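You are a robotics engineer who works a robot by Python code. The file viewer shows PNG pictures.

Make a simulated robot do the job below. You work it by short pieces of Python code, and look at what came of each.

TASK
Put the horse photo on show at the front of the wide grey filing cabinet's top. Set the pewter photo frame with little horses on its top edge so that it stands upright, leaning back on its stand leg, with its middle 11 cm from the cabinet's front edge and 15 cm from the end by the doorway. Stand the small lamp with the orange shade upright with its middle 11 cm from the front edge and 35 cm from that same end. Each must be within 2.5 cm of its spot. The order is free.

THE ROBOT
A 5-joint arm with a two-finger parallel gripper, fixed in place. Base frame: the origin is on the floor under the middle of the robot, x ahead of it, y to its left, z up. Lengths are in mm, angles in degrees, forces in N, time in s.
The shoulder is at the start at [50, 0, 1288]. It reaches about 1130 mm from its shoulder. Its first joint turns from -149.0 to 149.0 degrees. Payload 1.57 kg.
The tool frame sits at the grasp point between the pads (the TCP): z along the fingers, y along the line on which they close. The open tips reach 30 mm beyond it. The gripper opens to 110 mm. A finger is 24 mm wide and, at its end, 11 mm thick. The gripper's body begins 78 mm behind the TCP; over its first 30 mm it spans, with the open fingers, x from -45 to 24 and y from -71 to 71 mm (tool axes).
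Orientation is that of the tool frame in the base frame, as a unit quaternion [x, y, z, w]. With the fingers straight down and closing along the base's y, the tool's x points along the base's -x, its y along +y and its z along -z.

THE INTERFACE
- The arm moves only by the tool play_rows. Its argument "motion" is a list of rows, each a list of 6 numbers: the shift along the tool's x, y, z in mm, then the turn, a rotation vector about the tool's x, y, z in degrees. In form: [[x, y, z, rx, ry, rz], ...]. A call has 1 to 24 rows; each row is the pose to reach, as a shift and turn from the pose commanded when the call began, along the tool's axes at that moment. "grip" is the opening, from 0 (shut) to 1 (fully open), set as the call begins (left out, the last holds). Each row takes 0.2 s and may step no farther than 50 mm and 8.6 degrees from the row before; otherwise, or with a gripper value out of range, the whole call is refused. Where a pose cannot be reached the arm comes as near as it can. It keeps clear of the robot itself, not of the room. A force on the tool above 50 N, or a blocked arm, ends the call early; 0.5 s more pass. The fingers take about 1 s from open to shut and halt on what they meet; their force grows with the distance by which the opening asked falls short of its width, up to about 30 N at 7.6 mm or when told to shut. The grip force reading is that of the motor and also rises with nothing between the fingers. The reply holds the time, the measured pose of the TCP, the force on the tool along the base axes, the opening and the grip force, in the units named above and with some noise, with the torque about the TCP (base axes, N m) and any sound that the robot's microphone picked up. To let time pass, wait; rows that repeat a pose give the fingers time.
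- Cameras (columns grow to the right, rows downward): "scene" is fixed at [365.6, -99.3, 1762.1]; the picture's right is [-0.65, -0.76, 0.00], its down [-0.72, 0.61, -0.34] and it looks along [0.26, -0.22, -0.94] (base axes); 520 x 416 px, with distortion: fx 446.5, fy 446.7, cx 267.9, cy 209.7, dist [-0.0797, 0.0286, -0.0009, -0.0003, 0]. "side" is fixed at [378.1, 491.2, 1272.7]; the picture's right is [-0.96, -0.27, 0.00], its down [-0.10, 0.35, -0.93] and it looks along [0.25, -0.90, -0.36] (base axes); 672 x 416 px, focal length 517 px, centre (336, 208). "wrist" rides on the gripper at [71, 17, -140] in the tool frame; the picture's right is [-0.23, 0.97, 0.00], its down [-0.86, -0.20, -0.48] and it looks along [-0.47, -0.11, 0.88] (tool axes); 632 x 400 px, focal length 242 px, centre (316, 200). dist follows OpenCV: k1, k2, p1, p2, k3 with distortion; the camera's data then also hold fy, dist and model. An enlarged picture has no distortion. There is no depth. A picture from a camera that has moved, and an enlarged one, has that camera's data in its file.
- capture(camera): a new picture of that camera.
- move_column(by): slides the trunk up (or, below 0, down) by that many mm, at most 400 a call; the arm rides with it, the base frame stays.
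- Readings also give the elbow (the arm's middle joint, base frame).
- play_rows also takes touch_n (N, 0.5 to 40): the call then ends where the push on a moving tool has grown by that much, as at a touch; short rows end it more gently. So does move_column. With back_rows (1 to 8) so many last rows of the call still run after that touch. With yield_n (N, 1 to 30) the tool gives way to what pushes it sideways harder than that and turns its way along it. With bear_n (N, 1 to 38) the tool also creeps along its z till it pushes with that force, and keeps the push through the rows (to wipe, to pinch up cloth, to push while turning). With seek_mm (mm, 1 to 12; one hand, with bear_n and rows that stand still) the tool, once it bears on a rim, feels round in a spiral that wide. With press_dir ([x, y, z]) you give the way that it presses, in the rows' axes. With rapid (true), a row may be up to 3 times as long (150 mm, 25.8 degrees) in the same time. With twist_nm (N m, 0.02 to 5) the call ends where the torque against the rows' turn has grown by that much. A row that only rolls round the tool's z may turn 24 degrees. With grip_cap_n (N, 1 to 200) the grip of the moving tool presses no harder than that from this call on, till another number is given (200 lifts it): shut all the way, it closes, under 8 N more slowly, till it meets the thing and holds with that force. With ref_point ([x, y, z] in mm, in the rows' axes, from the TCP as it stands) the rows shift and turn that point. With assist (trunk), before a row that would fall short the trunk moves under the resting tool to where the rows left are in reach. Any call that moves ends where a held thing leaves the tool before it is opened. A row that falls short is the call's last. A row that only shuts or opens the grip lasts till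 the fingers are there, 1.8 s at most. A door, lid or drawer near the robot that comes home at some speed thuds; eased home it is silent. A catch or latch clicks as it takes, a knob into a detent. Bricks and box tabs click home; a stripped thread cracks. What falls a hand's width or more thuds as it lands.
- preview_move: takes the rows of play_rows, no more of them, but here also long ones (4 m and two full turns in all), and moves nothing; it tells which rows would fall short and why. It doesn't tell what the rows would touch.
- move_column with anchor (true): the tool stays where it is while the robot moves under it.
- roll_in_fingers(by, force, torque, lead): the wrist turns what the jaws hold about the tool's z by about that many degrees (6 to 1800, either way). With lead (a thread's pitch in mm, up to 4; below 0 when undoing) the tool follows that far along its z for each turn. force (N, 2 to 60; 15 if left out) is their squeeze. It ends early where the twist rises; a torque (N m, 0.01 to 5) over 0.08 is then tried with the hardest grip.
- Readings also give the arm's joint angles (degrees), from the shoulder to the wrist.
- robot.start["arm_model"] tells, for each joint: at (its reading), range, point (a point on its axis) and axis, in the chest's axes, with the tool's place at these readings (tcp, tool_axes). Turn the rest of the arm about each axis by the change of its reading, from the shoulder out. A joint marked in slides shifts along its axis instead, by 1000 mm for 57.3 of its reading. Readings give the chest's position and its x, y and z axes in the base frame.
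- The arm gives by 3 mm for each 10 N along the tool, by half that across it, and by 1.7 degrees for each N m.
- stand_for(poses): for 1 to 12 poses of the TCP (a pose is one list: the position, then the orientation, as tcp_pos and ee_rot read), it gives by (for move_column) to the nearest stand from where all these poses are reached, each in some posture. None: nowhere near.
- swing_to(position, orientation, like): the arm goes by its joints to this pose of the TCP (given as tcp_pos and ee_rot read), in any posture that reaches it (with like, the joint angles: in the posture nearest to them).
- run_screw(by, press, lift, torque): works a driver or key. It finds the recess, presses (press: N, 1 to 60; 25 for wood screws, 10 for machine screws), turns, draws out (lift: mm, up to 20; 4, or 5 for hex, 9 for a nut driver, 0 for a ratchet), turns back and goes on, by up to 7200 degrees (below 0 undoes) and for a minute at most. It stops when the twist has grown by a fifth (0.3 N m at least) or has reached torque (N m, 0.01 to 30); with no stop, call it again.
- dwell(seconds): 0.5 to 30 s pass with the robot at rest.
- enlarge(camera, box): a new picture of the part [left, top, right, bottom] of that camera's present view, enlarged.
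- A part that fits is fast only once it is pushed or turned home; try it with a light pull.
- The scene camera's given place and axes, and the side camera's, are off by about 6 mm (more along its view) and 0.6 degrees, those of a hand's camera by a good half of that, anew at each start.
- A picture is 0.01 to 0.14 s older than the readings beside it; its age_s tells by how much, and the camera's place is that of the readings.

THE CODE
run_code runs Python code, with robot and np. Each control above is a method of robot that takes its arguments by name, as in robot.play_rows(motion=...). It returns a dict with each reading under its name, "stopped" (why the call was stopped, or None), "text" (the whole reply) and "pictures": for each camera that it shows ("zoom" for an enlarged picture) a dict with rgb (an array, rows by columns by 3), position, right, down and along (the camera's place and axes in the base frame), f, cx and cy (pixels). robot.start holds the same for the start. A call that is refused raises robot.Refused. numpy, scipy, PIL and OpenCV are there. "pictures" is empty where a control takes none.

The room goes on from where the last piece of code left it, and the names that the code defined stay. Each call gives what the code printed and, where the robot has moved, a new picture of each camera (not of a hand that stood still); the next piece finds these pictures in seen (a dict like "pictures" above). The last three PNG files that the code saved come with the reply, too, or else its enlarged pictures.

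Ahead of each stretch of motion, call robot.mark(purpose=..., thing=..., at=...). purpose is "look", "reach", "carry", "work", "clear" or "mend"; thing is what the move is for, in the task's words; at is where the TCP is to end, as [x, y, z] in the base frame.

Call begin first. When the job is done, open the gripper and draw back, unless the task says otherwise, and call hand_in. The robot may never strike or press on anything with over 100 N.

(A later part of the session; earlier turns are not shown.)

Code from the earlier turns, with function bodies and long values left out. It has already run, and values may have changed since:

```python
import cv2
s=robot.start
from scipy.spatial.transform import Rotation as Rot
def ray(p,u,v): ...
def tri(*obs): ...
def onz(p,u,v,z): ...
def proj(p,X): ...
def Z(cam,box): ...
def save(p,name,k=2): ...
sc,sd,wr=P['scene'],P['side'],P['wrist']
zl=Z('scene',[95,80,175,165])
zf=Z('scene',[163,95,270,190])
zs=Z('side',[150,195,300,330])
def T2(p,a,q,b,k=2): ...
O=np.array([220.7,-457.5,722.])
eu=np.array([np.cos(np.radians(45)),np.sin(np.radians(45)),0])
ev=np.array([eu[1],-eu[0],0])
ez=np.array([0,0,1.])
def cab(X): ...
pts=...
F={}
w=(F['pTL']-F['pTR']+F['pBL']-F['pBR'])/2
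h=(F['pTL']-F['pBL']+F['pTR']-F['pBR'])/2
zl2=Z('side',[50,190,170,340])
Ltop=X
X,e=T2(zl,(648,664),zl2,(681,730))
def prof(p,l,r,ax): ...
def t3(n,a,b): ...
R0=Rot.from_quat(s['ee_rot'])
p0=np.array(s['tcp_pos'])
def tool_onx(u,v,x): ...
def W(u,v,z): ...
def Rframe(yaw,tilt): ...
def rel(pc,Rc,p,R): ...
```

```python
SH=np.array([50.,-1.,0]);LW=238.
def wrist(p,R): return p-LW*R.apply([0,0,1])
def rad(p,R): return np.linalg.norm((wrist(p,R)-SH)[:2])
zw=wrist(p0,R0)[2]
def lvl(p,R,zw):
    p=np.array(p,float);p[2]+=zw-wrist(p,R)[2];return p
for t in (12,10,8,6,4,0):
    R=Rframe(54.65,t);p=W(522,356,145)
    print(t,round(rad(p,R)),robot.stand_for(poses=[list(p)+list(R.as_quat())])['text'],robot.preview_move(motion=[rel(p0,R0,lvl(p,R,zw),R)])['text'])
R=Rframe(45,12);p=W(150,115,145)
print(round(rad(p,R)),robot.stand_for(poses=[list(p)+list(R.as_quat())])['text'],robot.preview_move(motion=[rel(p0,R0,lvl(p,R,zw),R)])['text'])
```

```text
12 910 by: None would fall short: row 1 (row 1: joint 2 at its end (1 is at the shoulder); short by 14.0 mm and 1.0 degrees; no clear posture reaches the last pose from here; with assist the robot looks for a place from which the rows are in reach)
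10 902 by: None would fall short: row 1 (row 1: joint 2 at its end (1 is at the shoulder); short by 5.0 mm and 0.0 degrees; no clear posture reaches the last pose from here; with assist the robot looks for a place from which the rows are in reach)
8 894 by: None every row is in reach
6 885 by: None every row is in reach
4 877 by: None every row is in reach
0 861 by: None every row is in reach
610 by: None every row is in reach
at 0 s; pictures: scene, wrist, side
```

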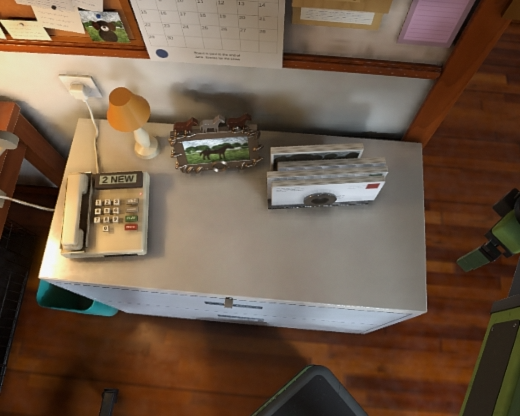

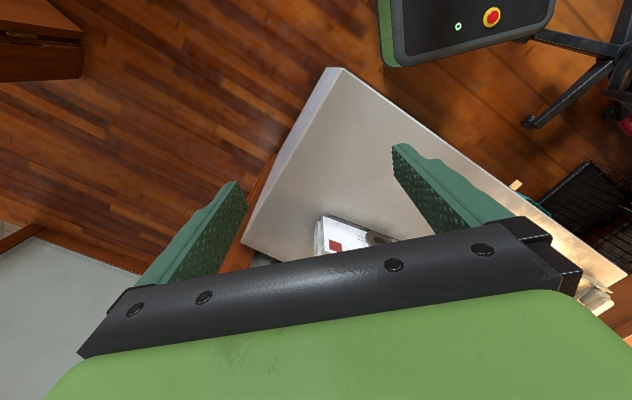

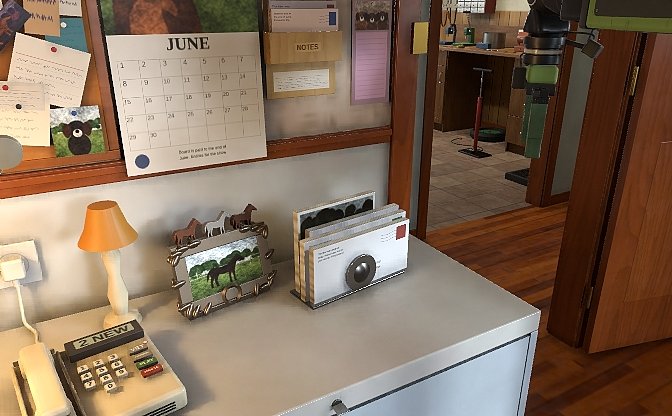

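```python
wd=w/np.linalg.norm(w);wd[2]=0;bk=np.array([wd[1],-wd[0],0])
tl=np.radians(12);up=np.cos(tl)*ez+np.sin(tl)*bk;nb=np.cos(tl)*bk-np.sin(tl)*ez
topmid=(F['fTL']+F['fTR'])/2+7*nb
print(topmid,cab(topmid),[(k,round((F[k]-topmid)@wd,1),round((F[k]-topmid)@up,1),round((F[k]-topmid)@nb,1)) for k in F])
G=topmid-9*bk
robot.mark(purpose='reach',thing='pewter photo frame',at=[float(a) for a in G.round(0)])
r=robot.move_column(by=-80);print(r['text'])
save(Z('side',[460,0,660,200]),'a.png')
```

```text
[ 841.83461056 -338.3615412   861.94461816] [523.5 355.  139.9] [('pTL', np.float64(76.4), np.float64(-22.2), np.float64(-6.7)), ('pTR', np.float64(-76.6), np.float64(-22.8), np.float64(-6.6)), ('pBR', np.float64(-76.5), np.float64(-108.8), np.float64(-7.0)), ('pBL', np.float64(76.8), np.float64(-110.0), np.float64(-6.8)), ('fTL', np.float64(99.9), np.float64(-0.2), np.float64(-7.0)), ('fTR', np.float64(-99.9), np.float64(0.2), np.float64(-7.0)), ('nose1', np.float64(32.4), np.float64(28.2), np.float64(-6.4)), ('nose2', np.float64(-27.8), np.float64(28.8), np.float64(-6.9)), ('nose3', np.float64(-88.2), np.float64(29.3), np.float64(-6.6)), ('ear2', np.float64(-17.5), np.float64(42.8), np.float64(-6.6)), ('ear2b', np.float64(-17.2), np.float64(42.7), np.float64(6.3)), ('fTLb', np.float64(100.2), np.float64(0.7), np.float64(6.6)), ('ring', np.float64(-0.7), np.float64(-122.1), np.float64(-10.8)), ('hoof', np.float64(35.1), np.float64(-98.9), np.float64(-5.9))]
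time: 1.4
tcp_pos: [279.4, -519.1, 970.5]
ee_rot: [0.0, 1.0, 0.0, -0.001]
force: [0.7, 1.2, 0.0]
ft_torque: [0.0, 0.01, 0.0]
grip_width: 109.9
finger_force: 0.1
joint angles: [66.1, 0.0, 0.0, 2.7, 0.0, -90.0, -66.1]
elbow: [243.9, -426.4, 1210.4]
trunk travel left (down, up): [-703.0, 267.0]
chest position: [0.0, -0.0, 1207.1]
chest axes: [[1.0, 0.0002, 0.0002], [-0.0002, 1.0, 0.0], [-0.0002, 0.0, 1.0]]
at 1 s; pictures: scene, wrist, side, a.png
```

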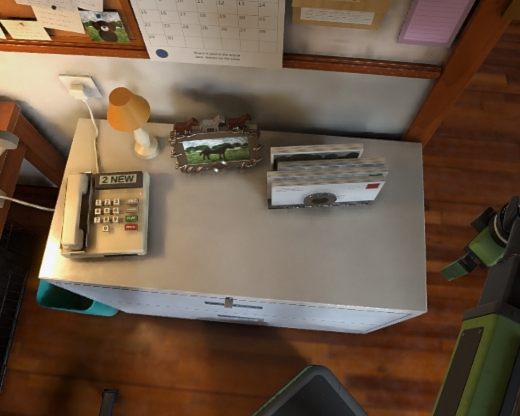

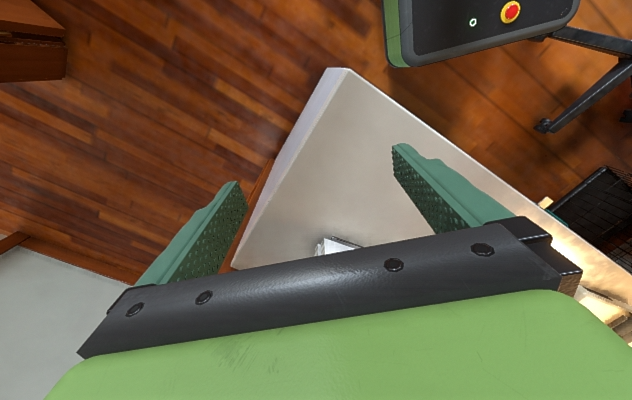

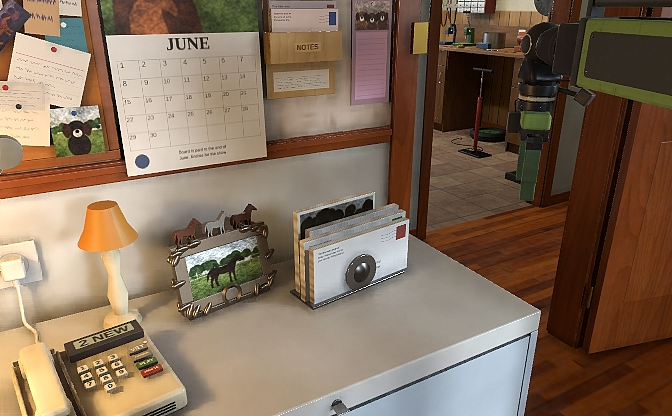

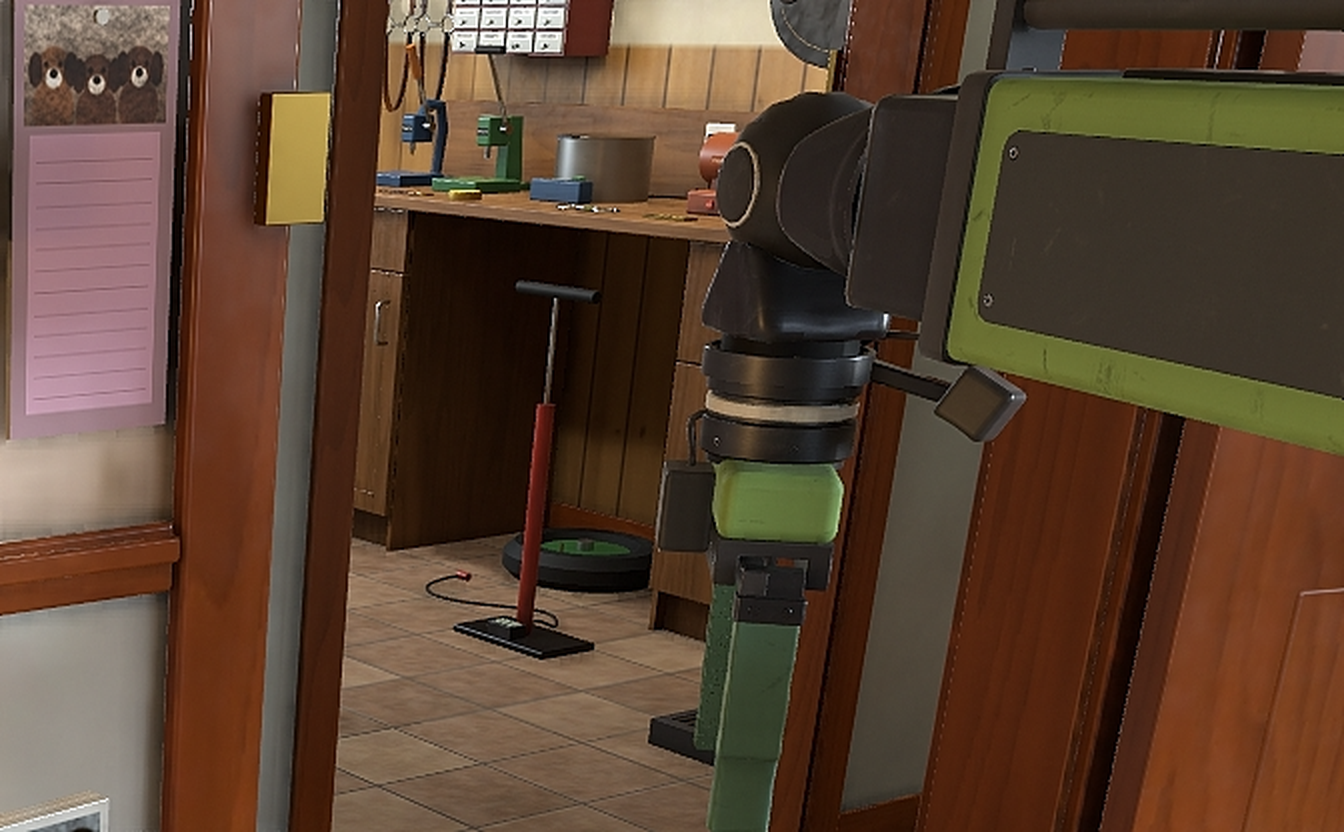

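```python
from scipy.spatial.transform import Slerp
cur={'p':p0+[0,0,-80],'R':R0}
def col(by,**k):
    global last
    z0=last['tcp_pos'][2]
    r=robot.move_column(by=by,**k);last=r
    if r['stopped']: cur['p']=cur['p']+[0,0,r['tcp_pos'][2]-z0]
    else: cur['p']=cur['p']+[0,0,by]
    show(r);return r
last=r
def show(r): print(r['stopped'],'t',r['time'],'tcp',r['tcp_pos'],'cab',cab(r['tcp_pos']),'q',r['ee_rot'],'F',r['force'],'T',r['ft_torque'],'w',r['grip_width'],r['finger_force'],'J',r['joint angles'],r.get('sound'))
def ease(n): 
    t=np.arange(1,n+1)/n;return t*t*(3-2*t)
def plan(p,R,n,via=(),zs=None):
    zw=wrist(cur['p'],cur['R'])[2];sl=Slerp([0,1],Rot.concatenate([cur['R'],R]));out=[]
    for t in ease(n):
        c=[cur['p']]+[np.array(v,float) for v in via]+[np.array(p,float)]
        while len(c)>1:c=[(1-t)*a+t*b for a,b in zip(c,c[1:])]
        Rt=sl(min(t,1));out.append((lvl(c[0],Rt,zw),Rt))
    return out
def rows(path): return [[float(a) for a in rel(cur['p'],cur['R'],p,R)] for p,R in path]
def check(path):
    pp=[(cur['p'],cur['R'])]+path
    print('step',max(np.linalg.norm(a[0]-b[0]) for a,b in zip(pp,pp[1:])).round(1),max(np.degrees((a[1].inv()*b[1]).magnitude()) for a,b in zip(pp,pp[1:])).round(1),'rad',round(min(rad(*a) for a in pp)),round(max(rad(*a) for a in pp)))
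    t=robot.preview_move(motion=rows(path))['text'];print(t);return t.startswith('every row')
def go(path,**k):
    global last
    r=robot.play_rows(motion=rows(path),**k);last=r
    if r['stopped']: cur['p']=np.array(r['tcp_pos']);cur['R']=Rot.from_quat(r['ee_rot']);print(r['text'])
    else: cur['p'],cur['R']=path[-1]
    show(r);print('aim',cur['p'].round(1),cur['R'].as_quat().round(3));return r
Rg=Rframe(54.65,8)
path=plan(G,Rg,20)
if check(path):
    go(path,grip=0.73)
    zw1=Z('wrist',[200,100,440,280]);save(zw1,'a.png')
    zs1=Z('side',[110,90,330,330]);save(zs1,'b.png')
```

```text
step 43.7 4.1 rad 567 884
every row is in reach
None t 6.1 tcp [835.0, -332.1, 973.6] cab [523.  345.7 251.6] q [-0.459, 0.886, 0.062, -0.033] F [-0.9, 0.0, -0.8] T [0.0, 0.03, -0.01] w 80.3 0.0 J [23.4, 0.0, 0.0, 20.8, 1.6, -97.8, -78.0] None
aim [ 834.5 -333.2  973. ] [-0.458  0.886  0.062 -0.032]
at 6 s; pictures: scene, wrist, side, a.png, b.png
```

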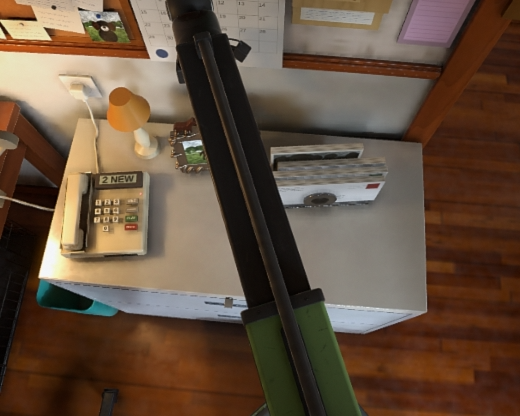

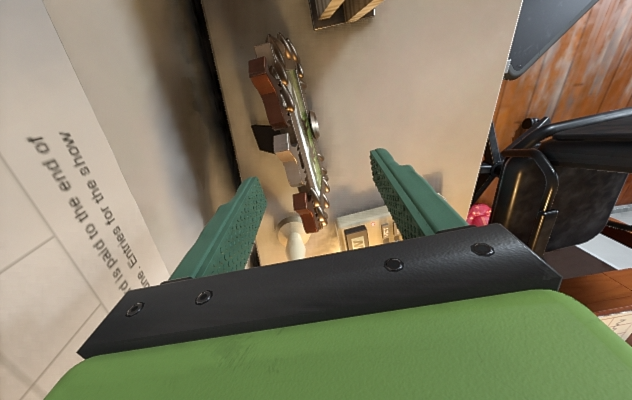

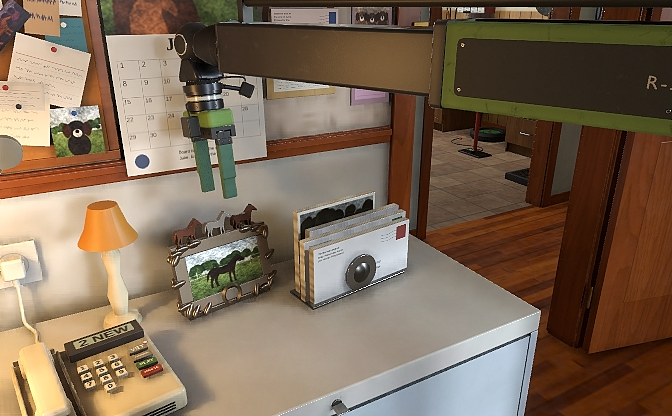

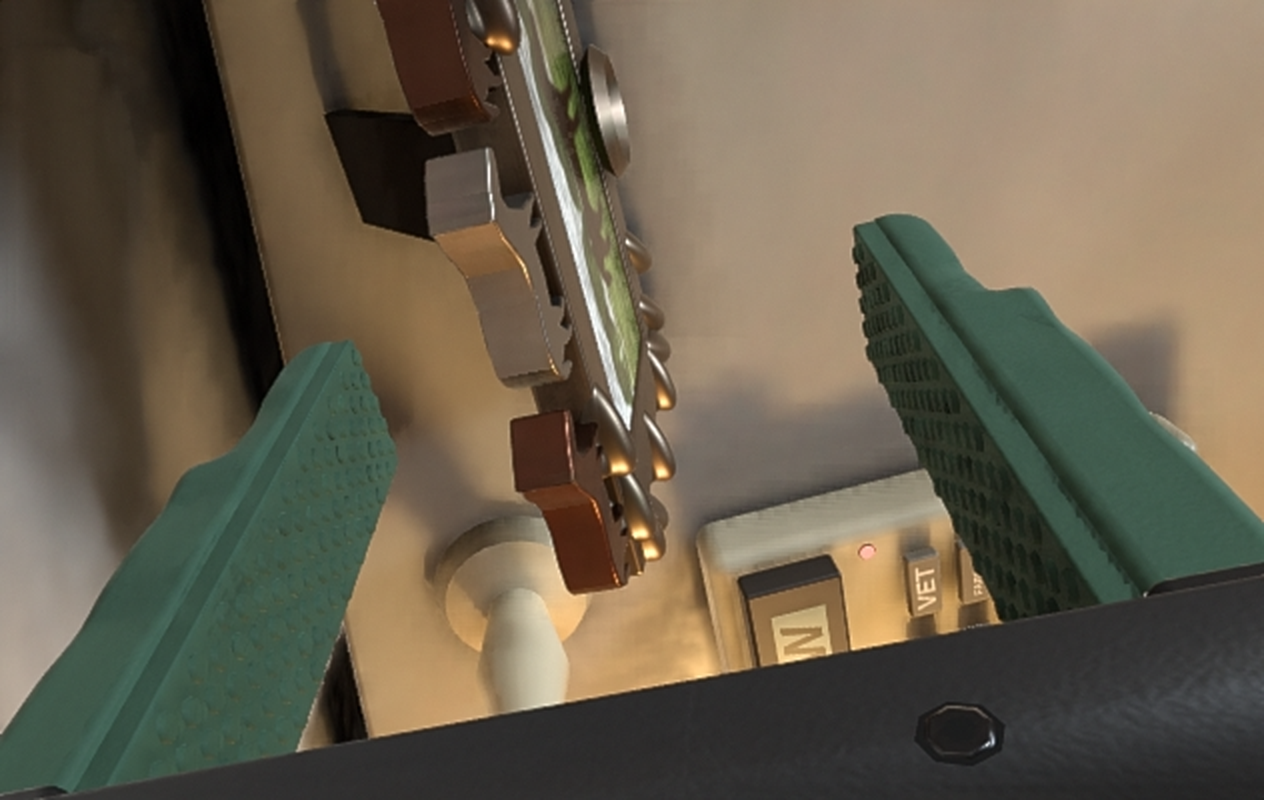

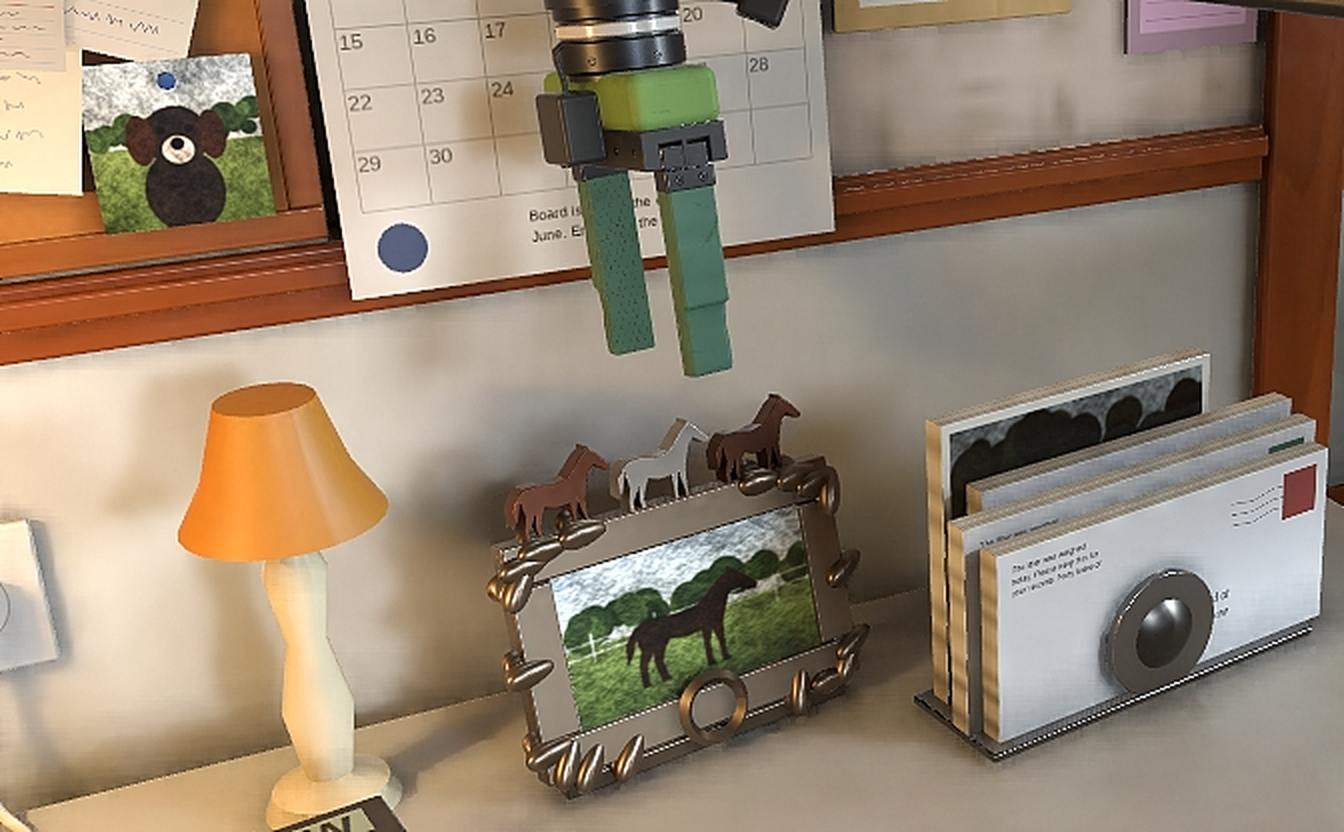

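```python
def T3(*a,k=2): return tri(*[(p,q[0]/k,q[1]/k) for p,q in a])
for k in('nose2','nose1','ear2','ear2b'): print(k,proj(zw1,F[k])*2)
for k,q in(('nose2',(492,149)),('nose1',(567,411)),('ear2',(494,221)),('ear2b',(431,235))):
    X,e=T3((zf,pts[k][0]),(zs,pts[k][1]),(zw1,q));print(k,X,e,X-F[k],(onz(zw1,q[0]/2,q[1]/2,F[k][2])-F[k])@np.c_[wd,bk])
for q in((325,114),(363,222)):
    X=onz(zw1,q[0]/2,q[1]/2,720);print(cab(X),(X-topmid)@np.c_[wd,bk,up,nb])
for q in((413,114),(432,240)):
    o,d=ray(zw1,q[0]/2,q[1]/2)
    for z in (730,740,750,760,770): X=onz(zw1,q[0]/2,q[1]/2,z);print(z,((X-topmid)@np.c_[wd,bk,up,nb]).round(1))
pm=np.array(last['tcp_pos']);Rm=Rot.from_quat(last['ee_rot'])
print(proj(zs1,pm+Rm.apply([[12,51,30],[-12,51,30],[12,-40,30],[-12,-40,30]]))*2)
w1=seen['wrist']
for q in((519,10),(495,115),(470,215),(205,10),(238,170)): print(cab(onz(w1,*q,719)))
print(cab(onz(zw1,513/2,586/2,719)), proj(zw1,[[991,-211,719],[991,-211,780]])*2)
```

```text
nose2 [[484.45823155 148.01463809]]
nose1 [[557.47723307 406.73999995]]
ear2 [[485.63248283 218.49705917]]
ear2b [[424.03956084 232.55908875]]
nose2 [ 824.5 -359.8  892.4] [2.2, 2.2, 0.5] [-0.6  0.8  0.8] [ 0.6008527  -1.39238927]
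nose1 [ 859.4 -310.5  892.1] [2.8, 2.4, 0.7] [-0.9  1.2  1.2] [ 1.69074467 -1.80833788]
ear2 [ 833.1 -353.   905.9] [2.5, 2.3, 0.5] [-0.6  1.   0.7] [ 0.92766935 -1.41317474]
ear2b [ 843.6 -360.3  903. ] [2.5, 2.4, 0.4] [-0.5  0.8  0.6] [ 0.85197327 -1.14424584]
[513.8 411.6  -2. ] [ -19.02580187   54.21980875 -127.56985558   82.5469214 ]
[552.6 405.1  -2. ] [  20.30221759   54.30912713 -127.55128525   82.63428797]
730 [ -13.    24.3 -124.    51.2]
740 [ -14.5   23.5 -114.4   48.3]
750 [ -16.    22.7 -104.8   45.4]
760 [-17.6  21.8 -95.2  42.5]
770 [-19.1  21.  -85.6  39.7]
730 [  30.6   31.5 -122.5   58.2]
740 [  28.    30.4 -112.9   55.1]
750 [  25.3   29.4 -103.4   52.1]
760 [ 22.6  28.4 -93.8  49. ]
770 [ 20.   27.4 -84.2  45.9]
[[734.04773671 378.53000511]
 [692.8206876  388.74135791]
 [655.86572109 357.3069751 ]
 [616.41016427 366.49883924]]
[385.7   3.2  -3. ]
[532.   -2.6  -3. ]
[734.4  -5.7  -3. ]
[369.5 442.3  -3. ]
[582.7 445.6  -3. ]
[719.2 368.1  -3. ] [[507.75429651 586.33275919]
 [515.04551697 674.88663781]]
at 6 s; pictures: none, as the robot has not moved
```

```python
robot.mark(purpose='reach',thing='pewter photo frame',at=[834.5,-333.2,870.0])
r=col(-103)
if not r['stopped'] and np.linalg.norm(r['force'])<4:
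    r=robot.play_rows(motion=[[0,0,0,0,0,0]],grip=0.0,grip_cap_n=30);last=r;show(r)
save(Z('side',[110,150,330,340]),'b.png')
```

```text
None t 7.9 tcp [834.4, -331.8, 869.2] cab [522.8 345.1 147.2] q [-0.457, 0.887, 0.062, -0.032] F [-1.1, 1.0, 0.1] T [0.03, 0.08, 0.02] w 80.7 0.1 J [23.5, 0.0, 0.0, 20.9, 1.7, -97.9, -78.0] None
None t 9.0 tcp [833.1, -332.9, 869.5] cab [521.1 344.9 147.5] q [-0.459, 0.885, 0.066, -0.033] F [0.3, -1.0, 11.8] T [0.23, 0.2, 0.07] w 16.0 29.7 J [23.6, 0.0, 0.0, 21.0, 1.8, -98.4, -78.2] None
at 9 s; pictures: scene, wrist, side, b.png
```

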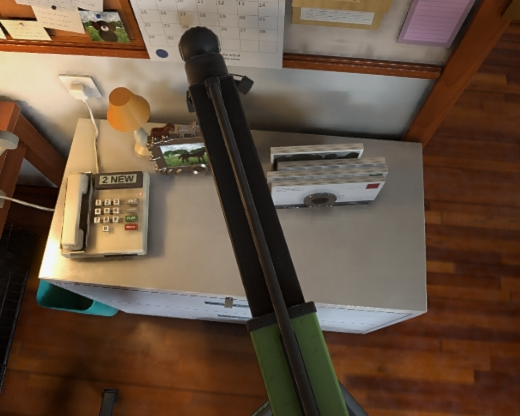

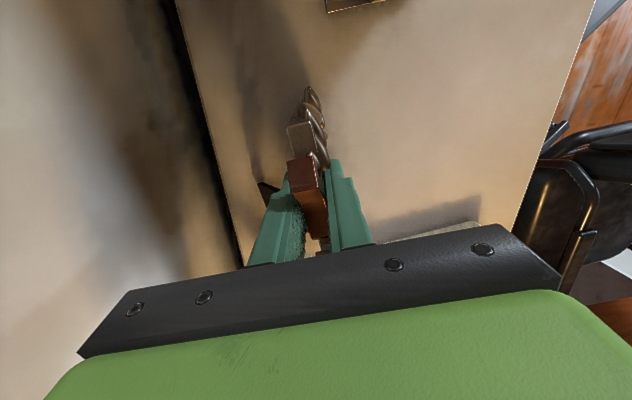

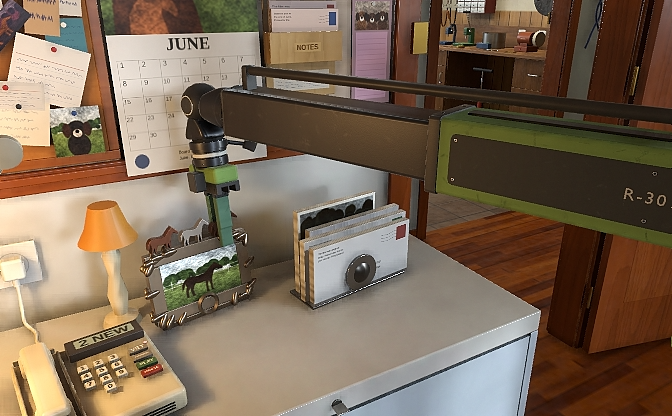

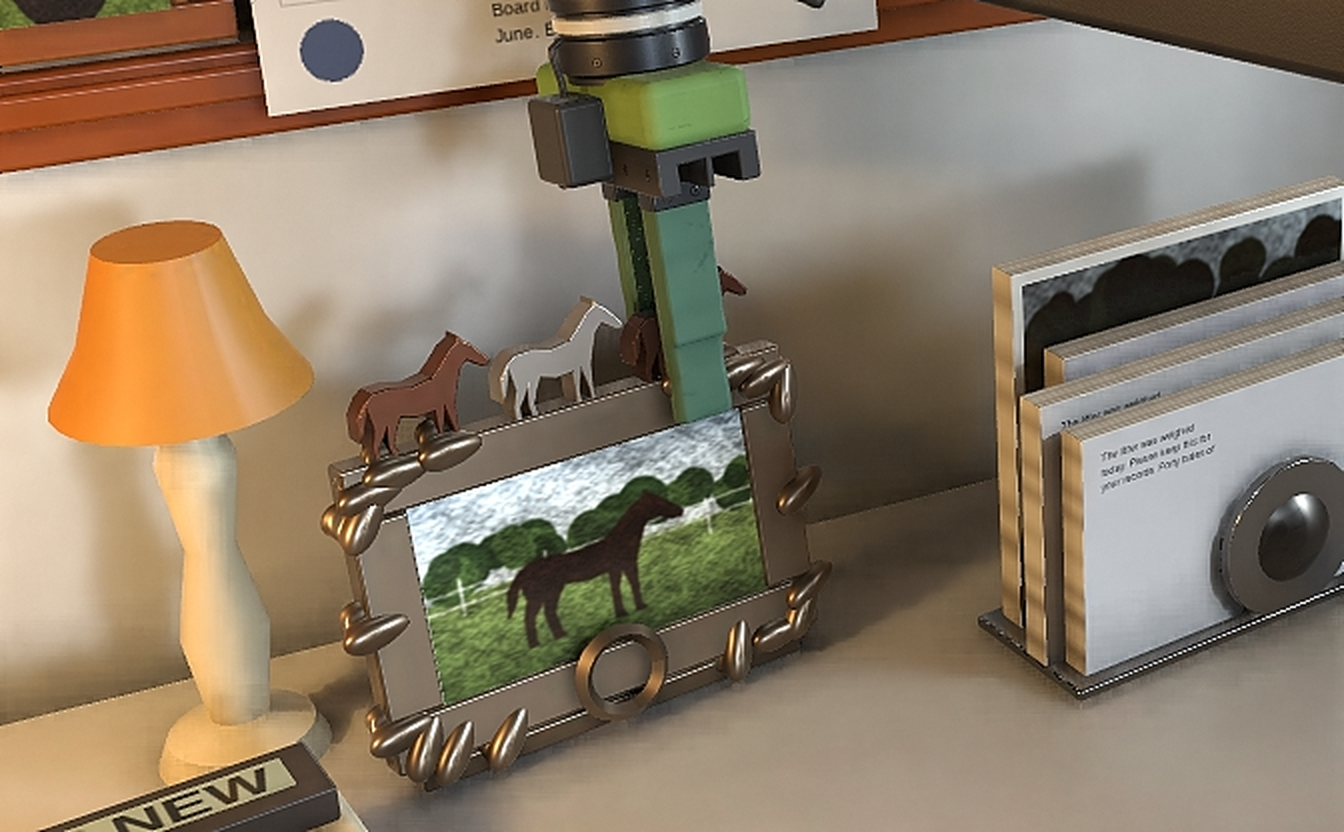

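```python
print(last['text'])
zs2=Z('side',[125,195,275,335]);save(zs2,'a.png')
zf2=Z('scene',[120,95,227,190]);save(zf2,'b.png')
zw2=Z('wrist',[200,70,420,270]);save(zw2,'c.png')
```

```text
time: 9.0
tcp_pos: [833.1, -332.9, 869.5]
ee_rot: [-0.459, 0.885, 0.066, -0.033]
force: [0.3, -1.0, 11.8]
mean force: [-0.48, -0.04, 4.73]
ft_torque: [0.23, 0.2, 0.07]
grip_width: 16.0
finger_force: 29.7
joint angles: [23.6, 0.0, 0.0, 21.0, 1.8, -98.4, -78.2]
elbow: [772.1, -315.1, 1108.1]
joints allow a turn about the tool's z of: [250.0, -90.0]
trunk travel left (down, up): [-600.0, 370.0]
chest position: [0.2, 0.8, 1104.4]
chest axes: [[1.0, 0.0001, 0.0009], [-0.0001, 1.0, -0.0002], [-0.0009, 0.0002, 1.0]]
at 9 s; pictures: a.png, b.png, c.png
```

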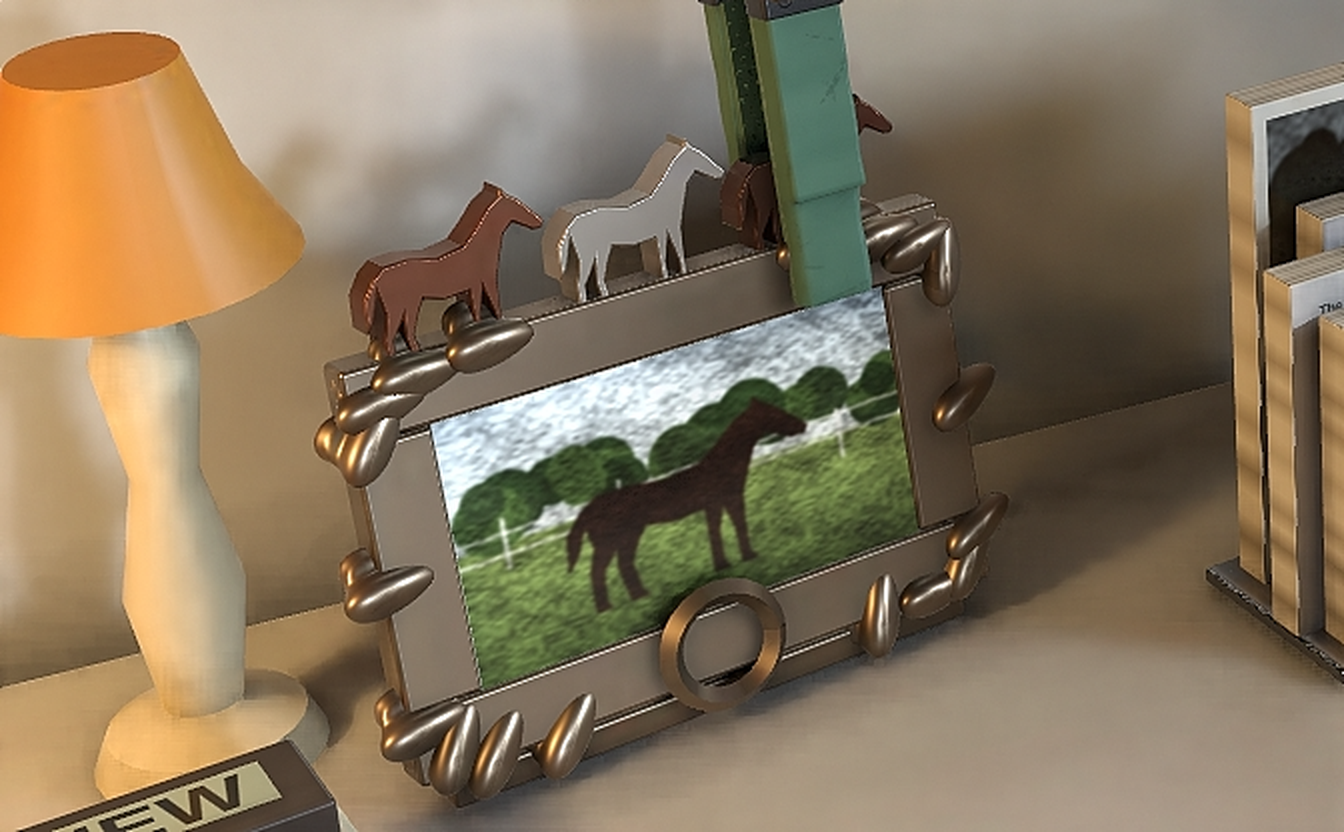

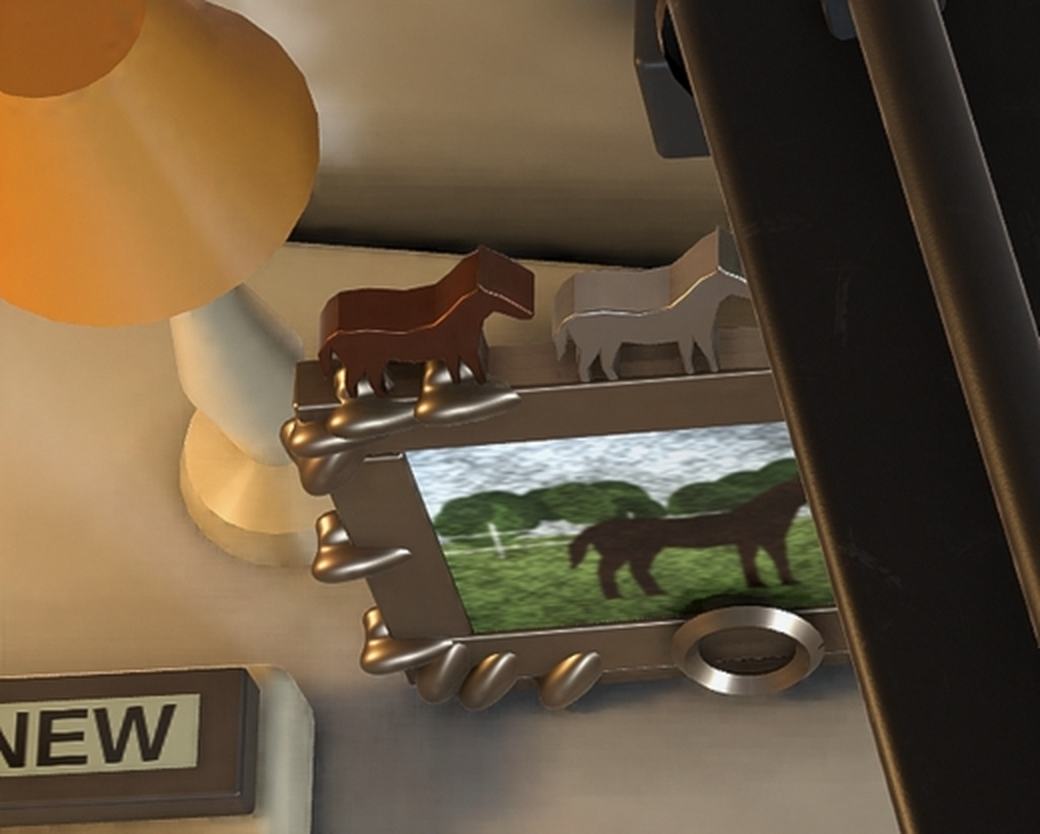

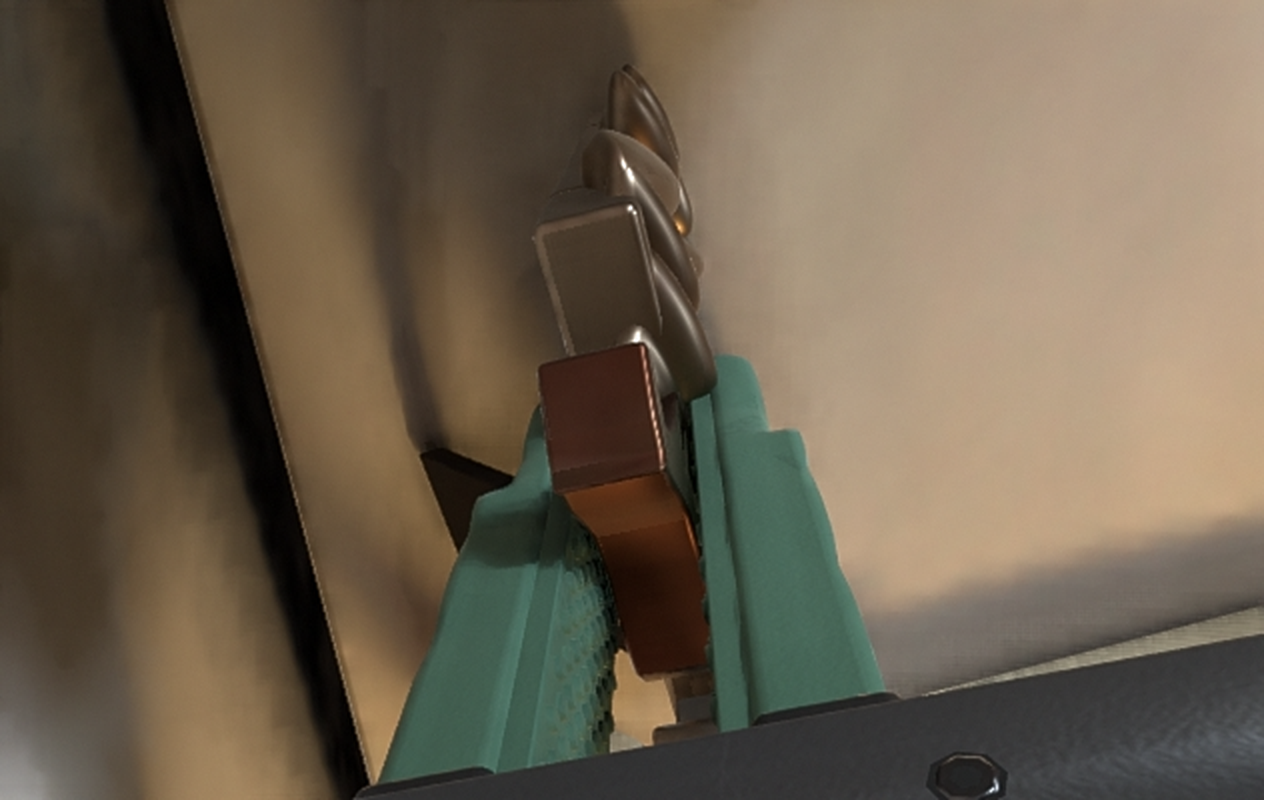

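```python
pts2={'pTL':((405,452),(430,422)),'pBL':((472,634),(483,690)),'fTL':((296,407),(342,376)),'nose1':((533,317),(542,222)),'ear2':((719,270),(686,140)),'ear2b':((718,228),(668,136)),'ring':((748,650),(724,645)),'hoof':((610,597),(603,610))}
F2={}
for k,(a,b) in pts2.items():
    X,e=T2(zf2,a,zs2,b);F2[k]=X;print(k,X,e,cab(X),((X-F[k])@np.c_[wd,bk,ez]).round(1))
A=np.array([F[k] for k in F2]);B=np.array([F2[k] for k in F2])
dR,_=Rot.align_vectors(B-B.mean(0),A-A.mean(0));print(dR.as_rotvec(degrees=True)@np.c_[wd,bk,ez])
tm2=dR.apply(topmid-A.mean(0))+B.mean(0);pm=np.array(last['tcp_pos']);Rm=Rot.from_quat(last['ee_rot'])
print('topmid in tool',Rm.inv().apply(tm2-pm),Rm.inv().apply(dR.apply([wd,up,nb])).round(3))
print('lamp top',proj(zs2,Ltop)*2,proj(zl2,Ltop)*2)
```

```text
pTL [ 900.5 -222.5  842.3] [2.5, 2.5] [646.9 314.5 120.3] [52.1 -8.   0.7]
pBL [ 890.  -215.   755.2] [1.7, 1.7] [644.7 301.8  33.2] [51.7 -2.6 -0.6]
fTL [ 916.7 -205.7  863.8] [2.0, 2.0] [670.2 314.1 141.8] [51.6 -8.8  0.6]
nose1 [ 881.1 -263.2  893.2] [2.3, 2.3] [604.4 329.6 171.2] [ 51.6 -11.1   2.3]
ear2 [ 853.5 -304.3  907.1] [2.4, 2.4] [555.8 339.1 185.1] [ 52.  -12.6   1.9]
ear2b [ 864.7 -312.2  904.2] [2.2, 2.2] [558.1 352.6 182.2] [ 51.8 -11.5   1.8]
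ring [ 840.2 -274.   744.4] [2.1, 2.1] [567.8 308.3  22.4] [52.2 -2.6 -0.4]
hoof [ 868.  -250.4  766.6] [1.7, 1.7] [604.2 311.3  44.6] [51.8 -3.2  0.2]
[-3.42691861 -0.08395334 -0.3783176 ]
topmid in tool [-52.41298522  -1.84945283   5.96106599] [[-1.    -0.01   0.002]
 [-0.002 -0.002 -1.   ]
 [ 0.01  -1.     0.002]]
lamp top [[99.11915529 64.61395231]] [[574.63319066  88.05340472]]
at 9 s; pictures: none, as the robot has not moved
```

```python
robot.mark(purpose='carry',thing='pewter photo frame',at=[float(a) for a in W(98,115,147).round(0)])
r=col(30)
zs3=Z('side',[125,180,275,335]);save(zs3,'a.png')
zf3=Z('scene',[120,90,227,185]);save(zf3,'b.png')
```

```text
None t 10.2 tcp [834.7, -332.8, 899.3] cab [522.3 346.  177.3] q [-0.457, 0.887, 0.061, -0.031] F [0.6, 0.2, -5.3] T [-0.26, 0.13, 0.0] w 16.0 29.9 J [23.5, 0.0, 0.0, 20.8, 1.6, -97.6, -78.0] None
at 10 s; pictures: scene, wrist, side, a.png, b.png
```

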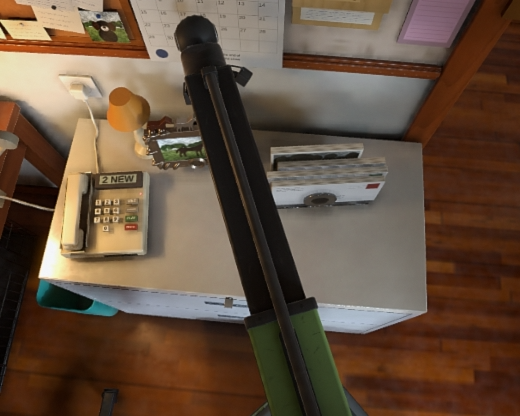

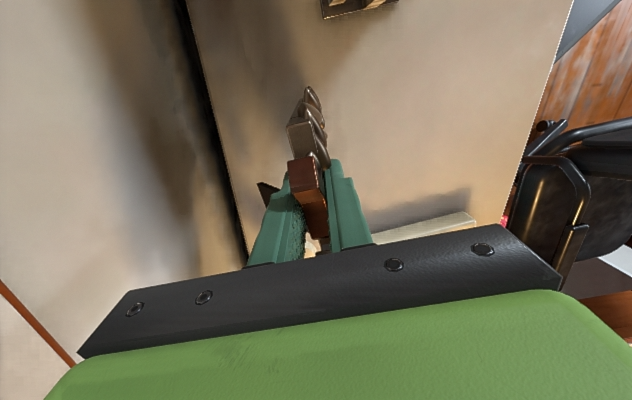

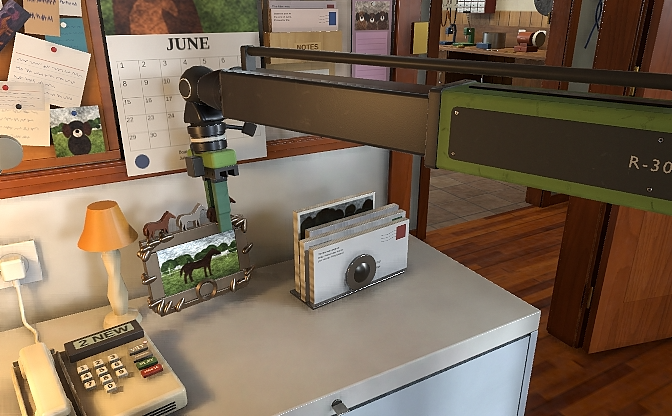

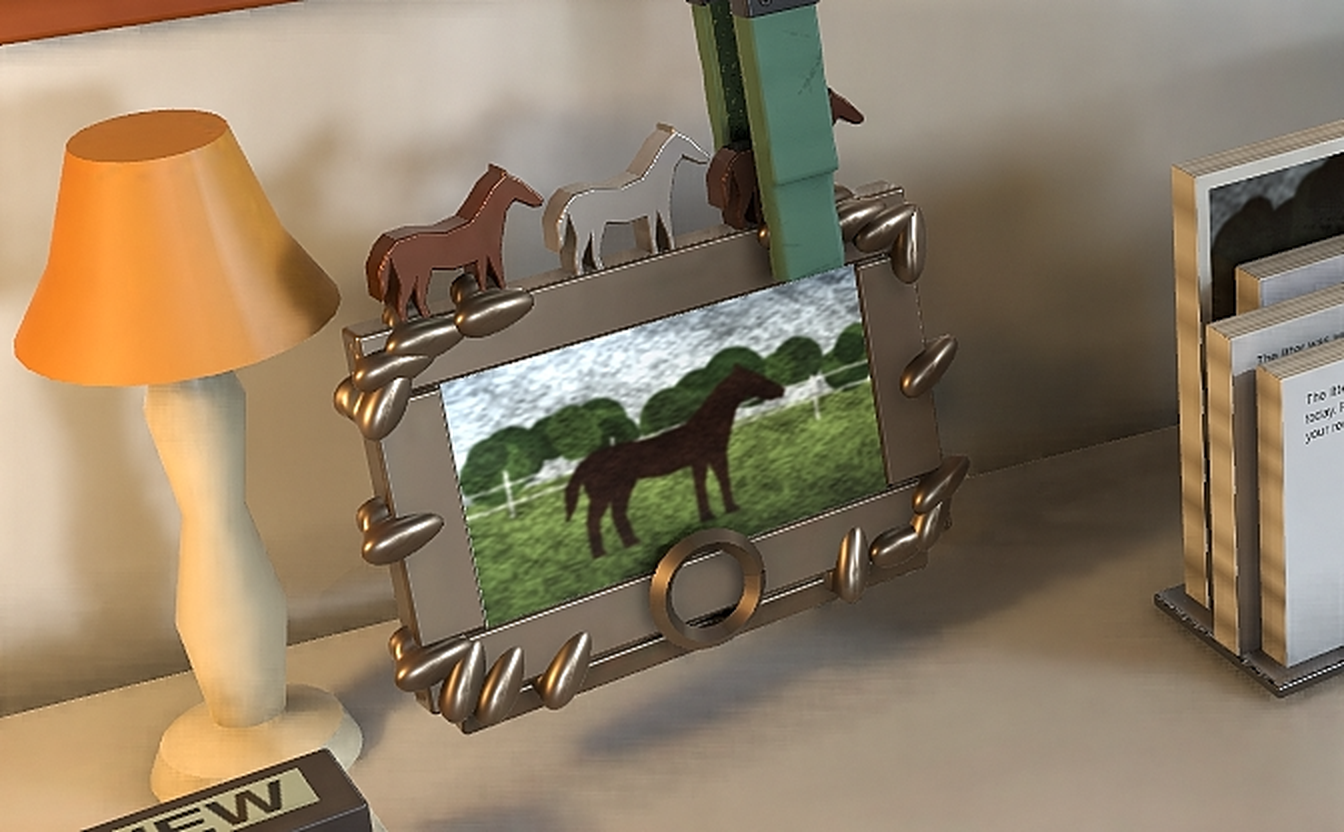

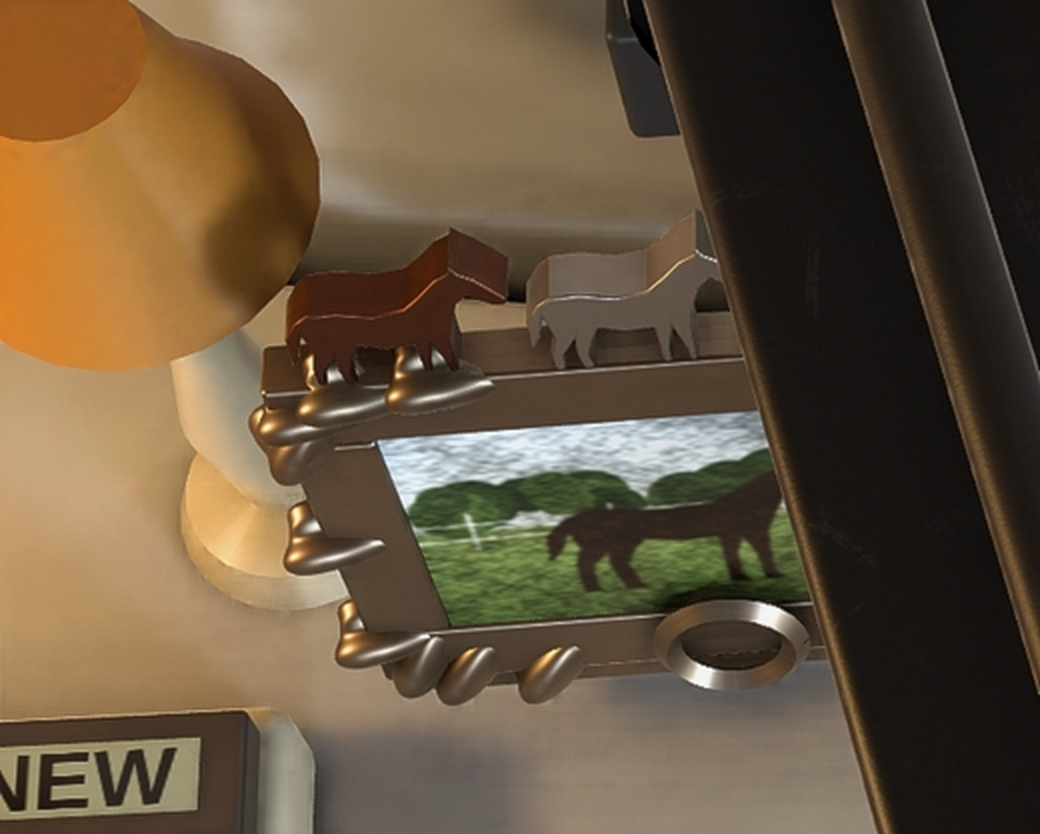

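```python
Rp=Rframe(45,12);tmt=np.array([-52.4,-1.85,6.])
Pp=W(150,117,140)-Rp.apply(tmt);print(Pp,cab(Pp))
def plan2(p,R,n,via=(),rf=lambda t:t):
    zw=wrist(cur['p'],cur['R'])[2];sl=Slerp([0,1],Rot.concatenate([cur['R'],R]));tt=np.linspace(0,1,400)[:,None]
    c=[cur['p']]+[np.array(v,float) for v in via]+[np.array(p,float)]
    while len(c)>1:c=[(1-tt)*a+tt*b for a,b in zip(c,c[1:])]
    c=c[0];L=np.r_[0,np.cumsum(np.linalg.norm(np.diff(c[:,:2],axis=0),axis=1))];out=[]
    for t in ease(n):
        q=np.array([np.interp(t*L[-1],L,c[:,i]) for i in range(3)]);Rt=sl(min(rf(t),1));out.append((lvl(q,Rt,zw),Rt))
    return out
path=plan2(Pp,Rp,24,via=[W(440,290,0),W(520,60,0),W(400,105,0)])
fr=np.array([[x,y,z] for x in np.linspace(-108,108,13) for y in(-8,14) for z in(0,145)]+[[x,-83,127] for x in(-20,0,20)])+tmt
hold=np.float32([(392,220),(122,262),(135,335),(402,315)]);phone=np.float32([(658,80),(685,292),(900,260),(880,55)])
mins=[]
for p,R in path:
    q=[cab(a)[:2] for a in p+R.apply(fr)]
    d=[min(-cv2.pointPolygonTest(pl,(float(a[0]),float(a[1])),True) for a in q) for pl in(hold,phone)]+[min(np.linalg.norm(a-[719,371]) for a in q)-50]
    mins.append(d);print(cab(p),np.round(d))
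ok=check(path)
if ok and np.min(np.array(mins)[:,:2])>10:
    robot.mark(purpose='carry',thing='pewter photo frame',at=[float(a) for a in Pp.round(0)])
    go(path)
    zs4=Z('side',[370,170,560,360]);save(zs4,'a.png')
```

```text
[ 372.04764846 -470.82040477  868.25352223] [ 97.6 116.4 146.3]
[519.6 344.4 178. ] [58. 12. 10.]
[513.3 338.9 178.1] [51. 17. 18.]
[505.  328.5 178.1] [44. 23. 30.]
[496.5 312.9 178.2] [37. 29. 47.]
[489.3 292.4 178.3] [32. 34. 67.]
[483.2 267.9 178.4] [29. 37. 89.]
[477.7 240.2 178.5] [ 27.  39. 115.]
[471.1 210.2 178.7] [ 24.  41. 143.]
[461.  179.1 178.8] [ 30.  47. 174.]
[443.5 149.9 179. ] [ 56.  60. 206.]
[416.3 127.9 179.1] [ 71.  85. 237.]
[382.9 115.6 179.3] [ 55. 117. 264.]
[347.7 109.9 179.5] [ 53. 151. 288.]
[312.6 108.  179.7] [ 58. 186. 311.]
[278.4 108.1 179.9] [ 62. 220. 334.]
[245.8 109.2 180. ] [ 66. 253. 357.]
[215.1 110.6 180.2] [ 70. 283. 379.]
[186.9 112.1 180.4] [ 72. 311. 400.]
[161.7 113.5 180.5] [ 75. 336. 420.]
[139.9 114.6 180.6] [ 77. 358. 438.]
[122.2 115.4 180.8] [ 79. 376. 452.]
[108.8 116.  180.8] [ 80. 389. 463.]
[100.5 116.3 180.9] [ 81. 397. 470.]
[ 97.6 116.4 180.9] [ 82. 400. 473.]
step 35.6 0.7 rad 600 884
every row is in reach
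None t 15.5 tcp [371.6, -471.0, 902.4] cab [ 97.2 116.2 180.4] q [-0.381, 0.919, 0.095, -0.04] F [0.2, 0.2, -5.0] T [-0.24, 0.11, -0.03] w 16.0 30.4 J [54.8, 0.0, 0.0, 5.6, -2.1, -101.7, -100.1] None
aim [ 372.  -470.8  902.9] [-0.381  0.919  0.097 -0.04 ]
at 16 s; pictures: scene, wrist, side, a.png
```

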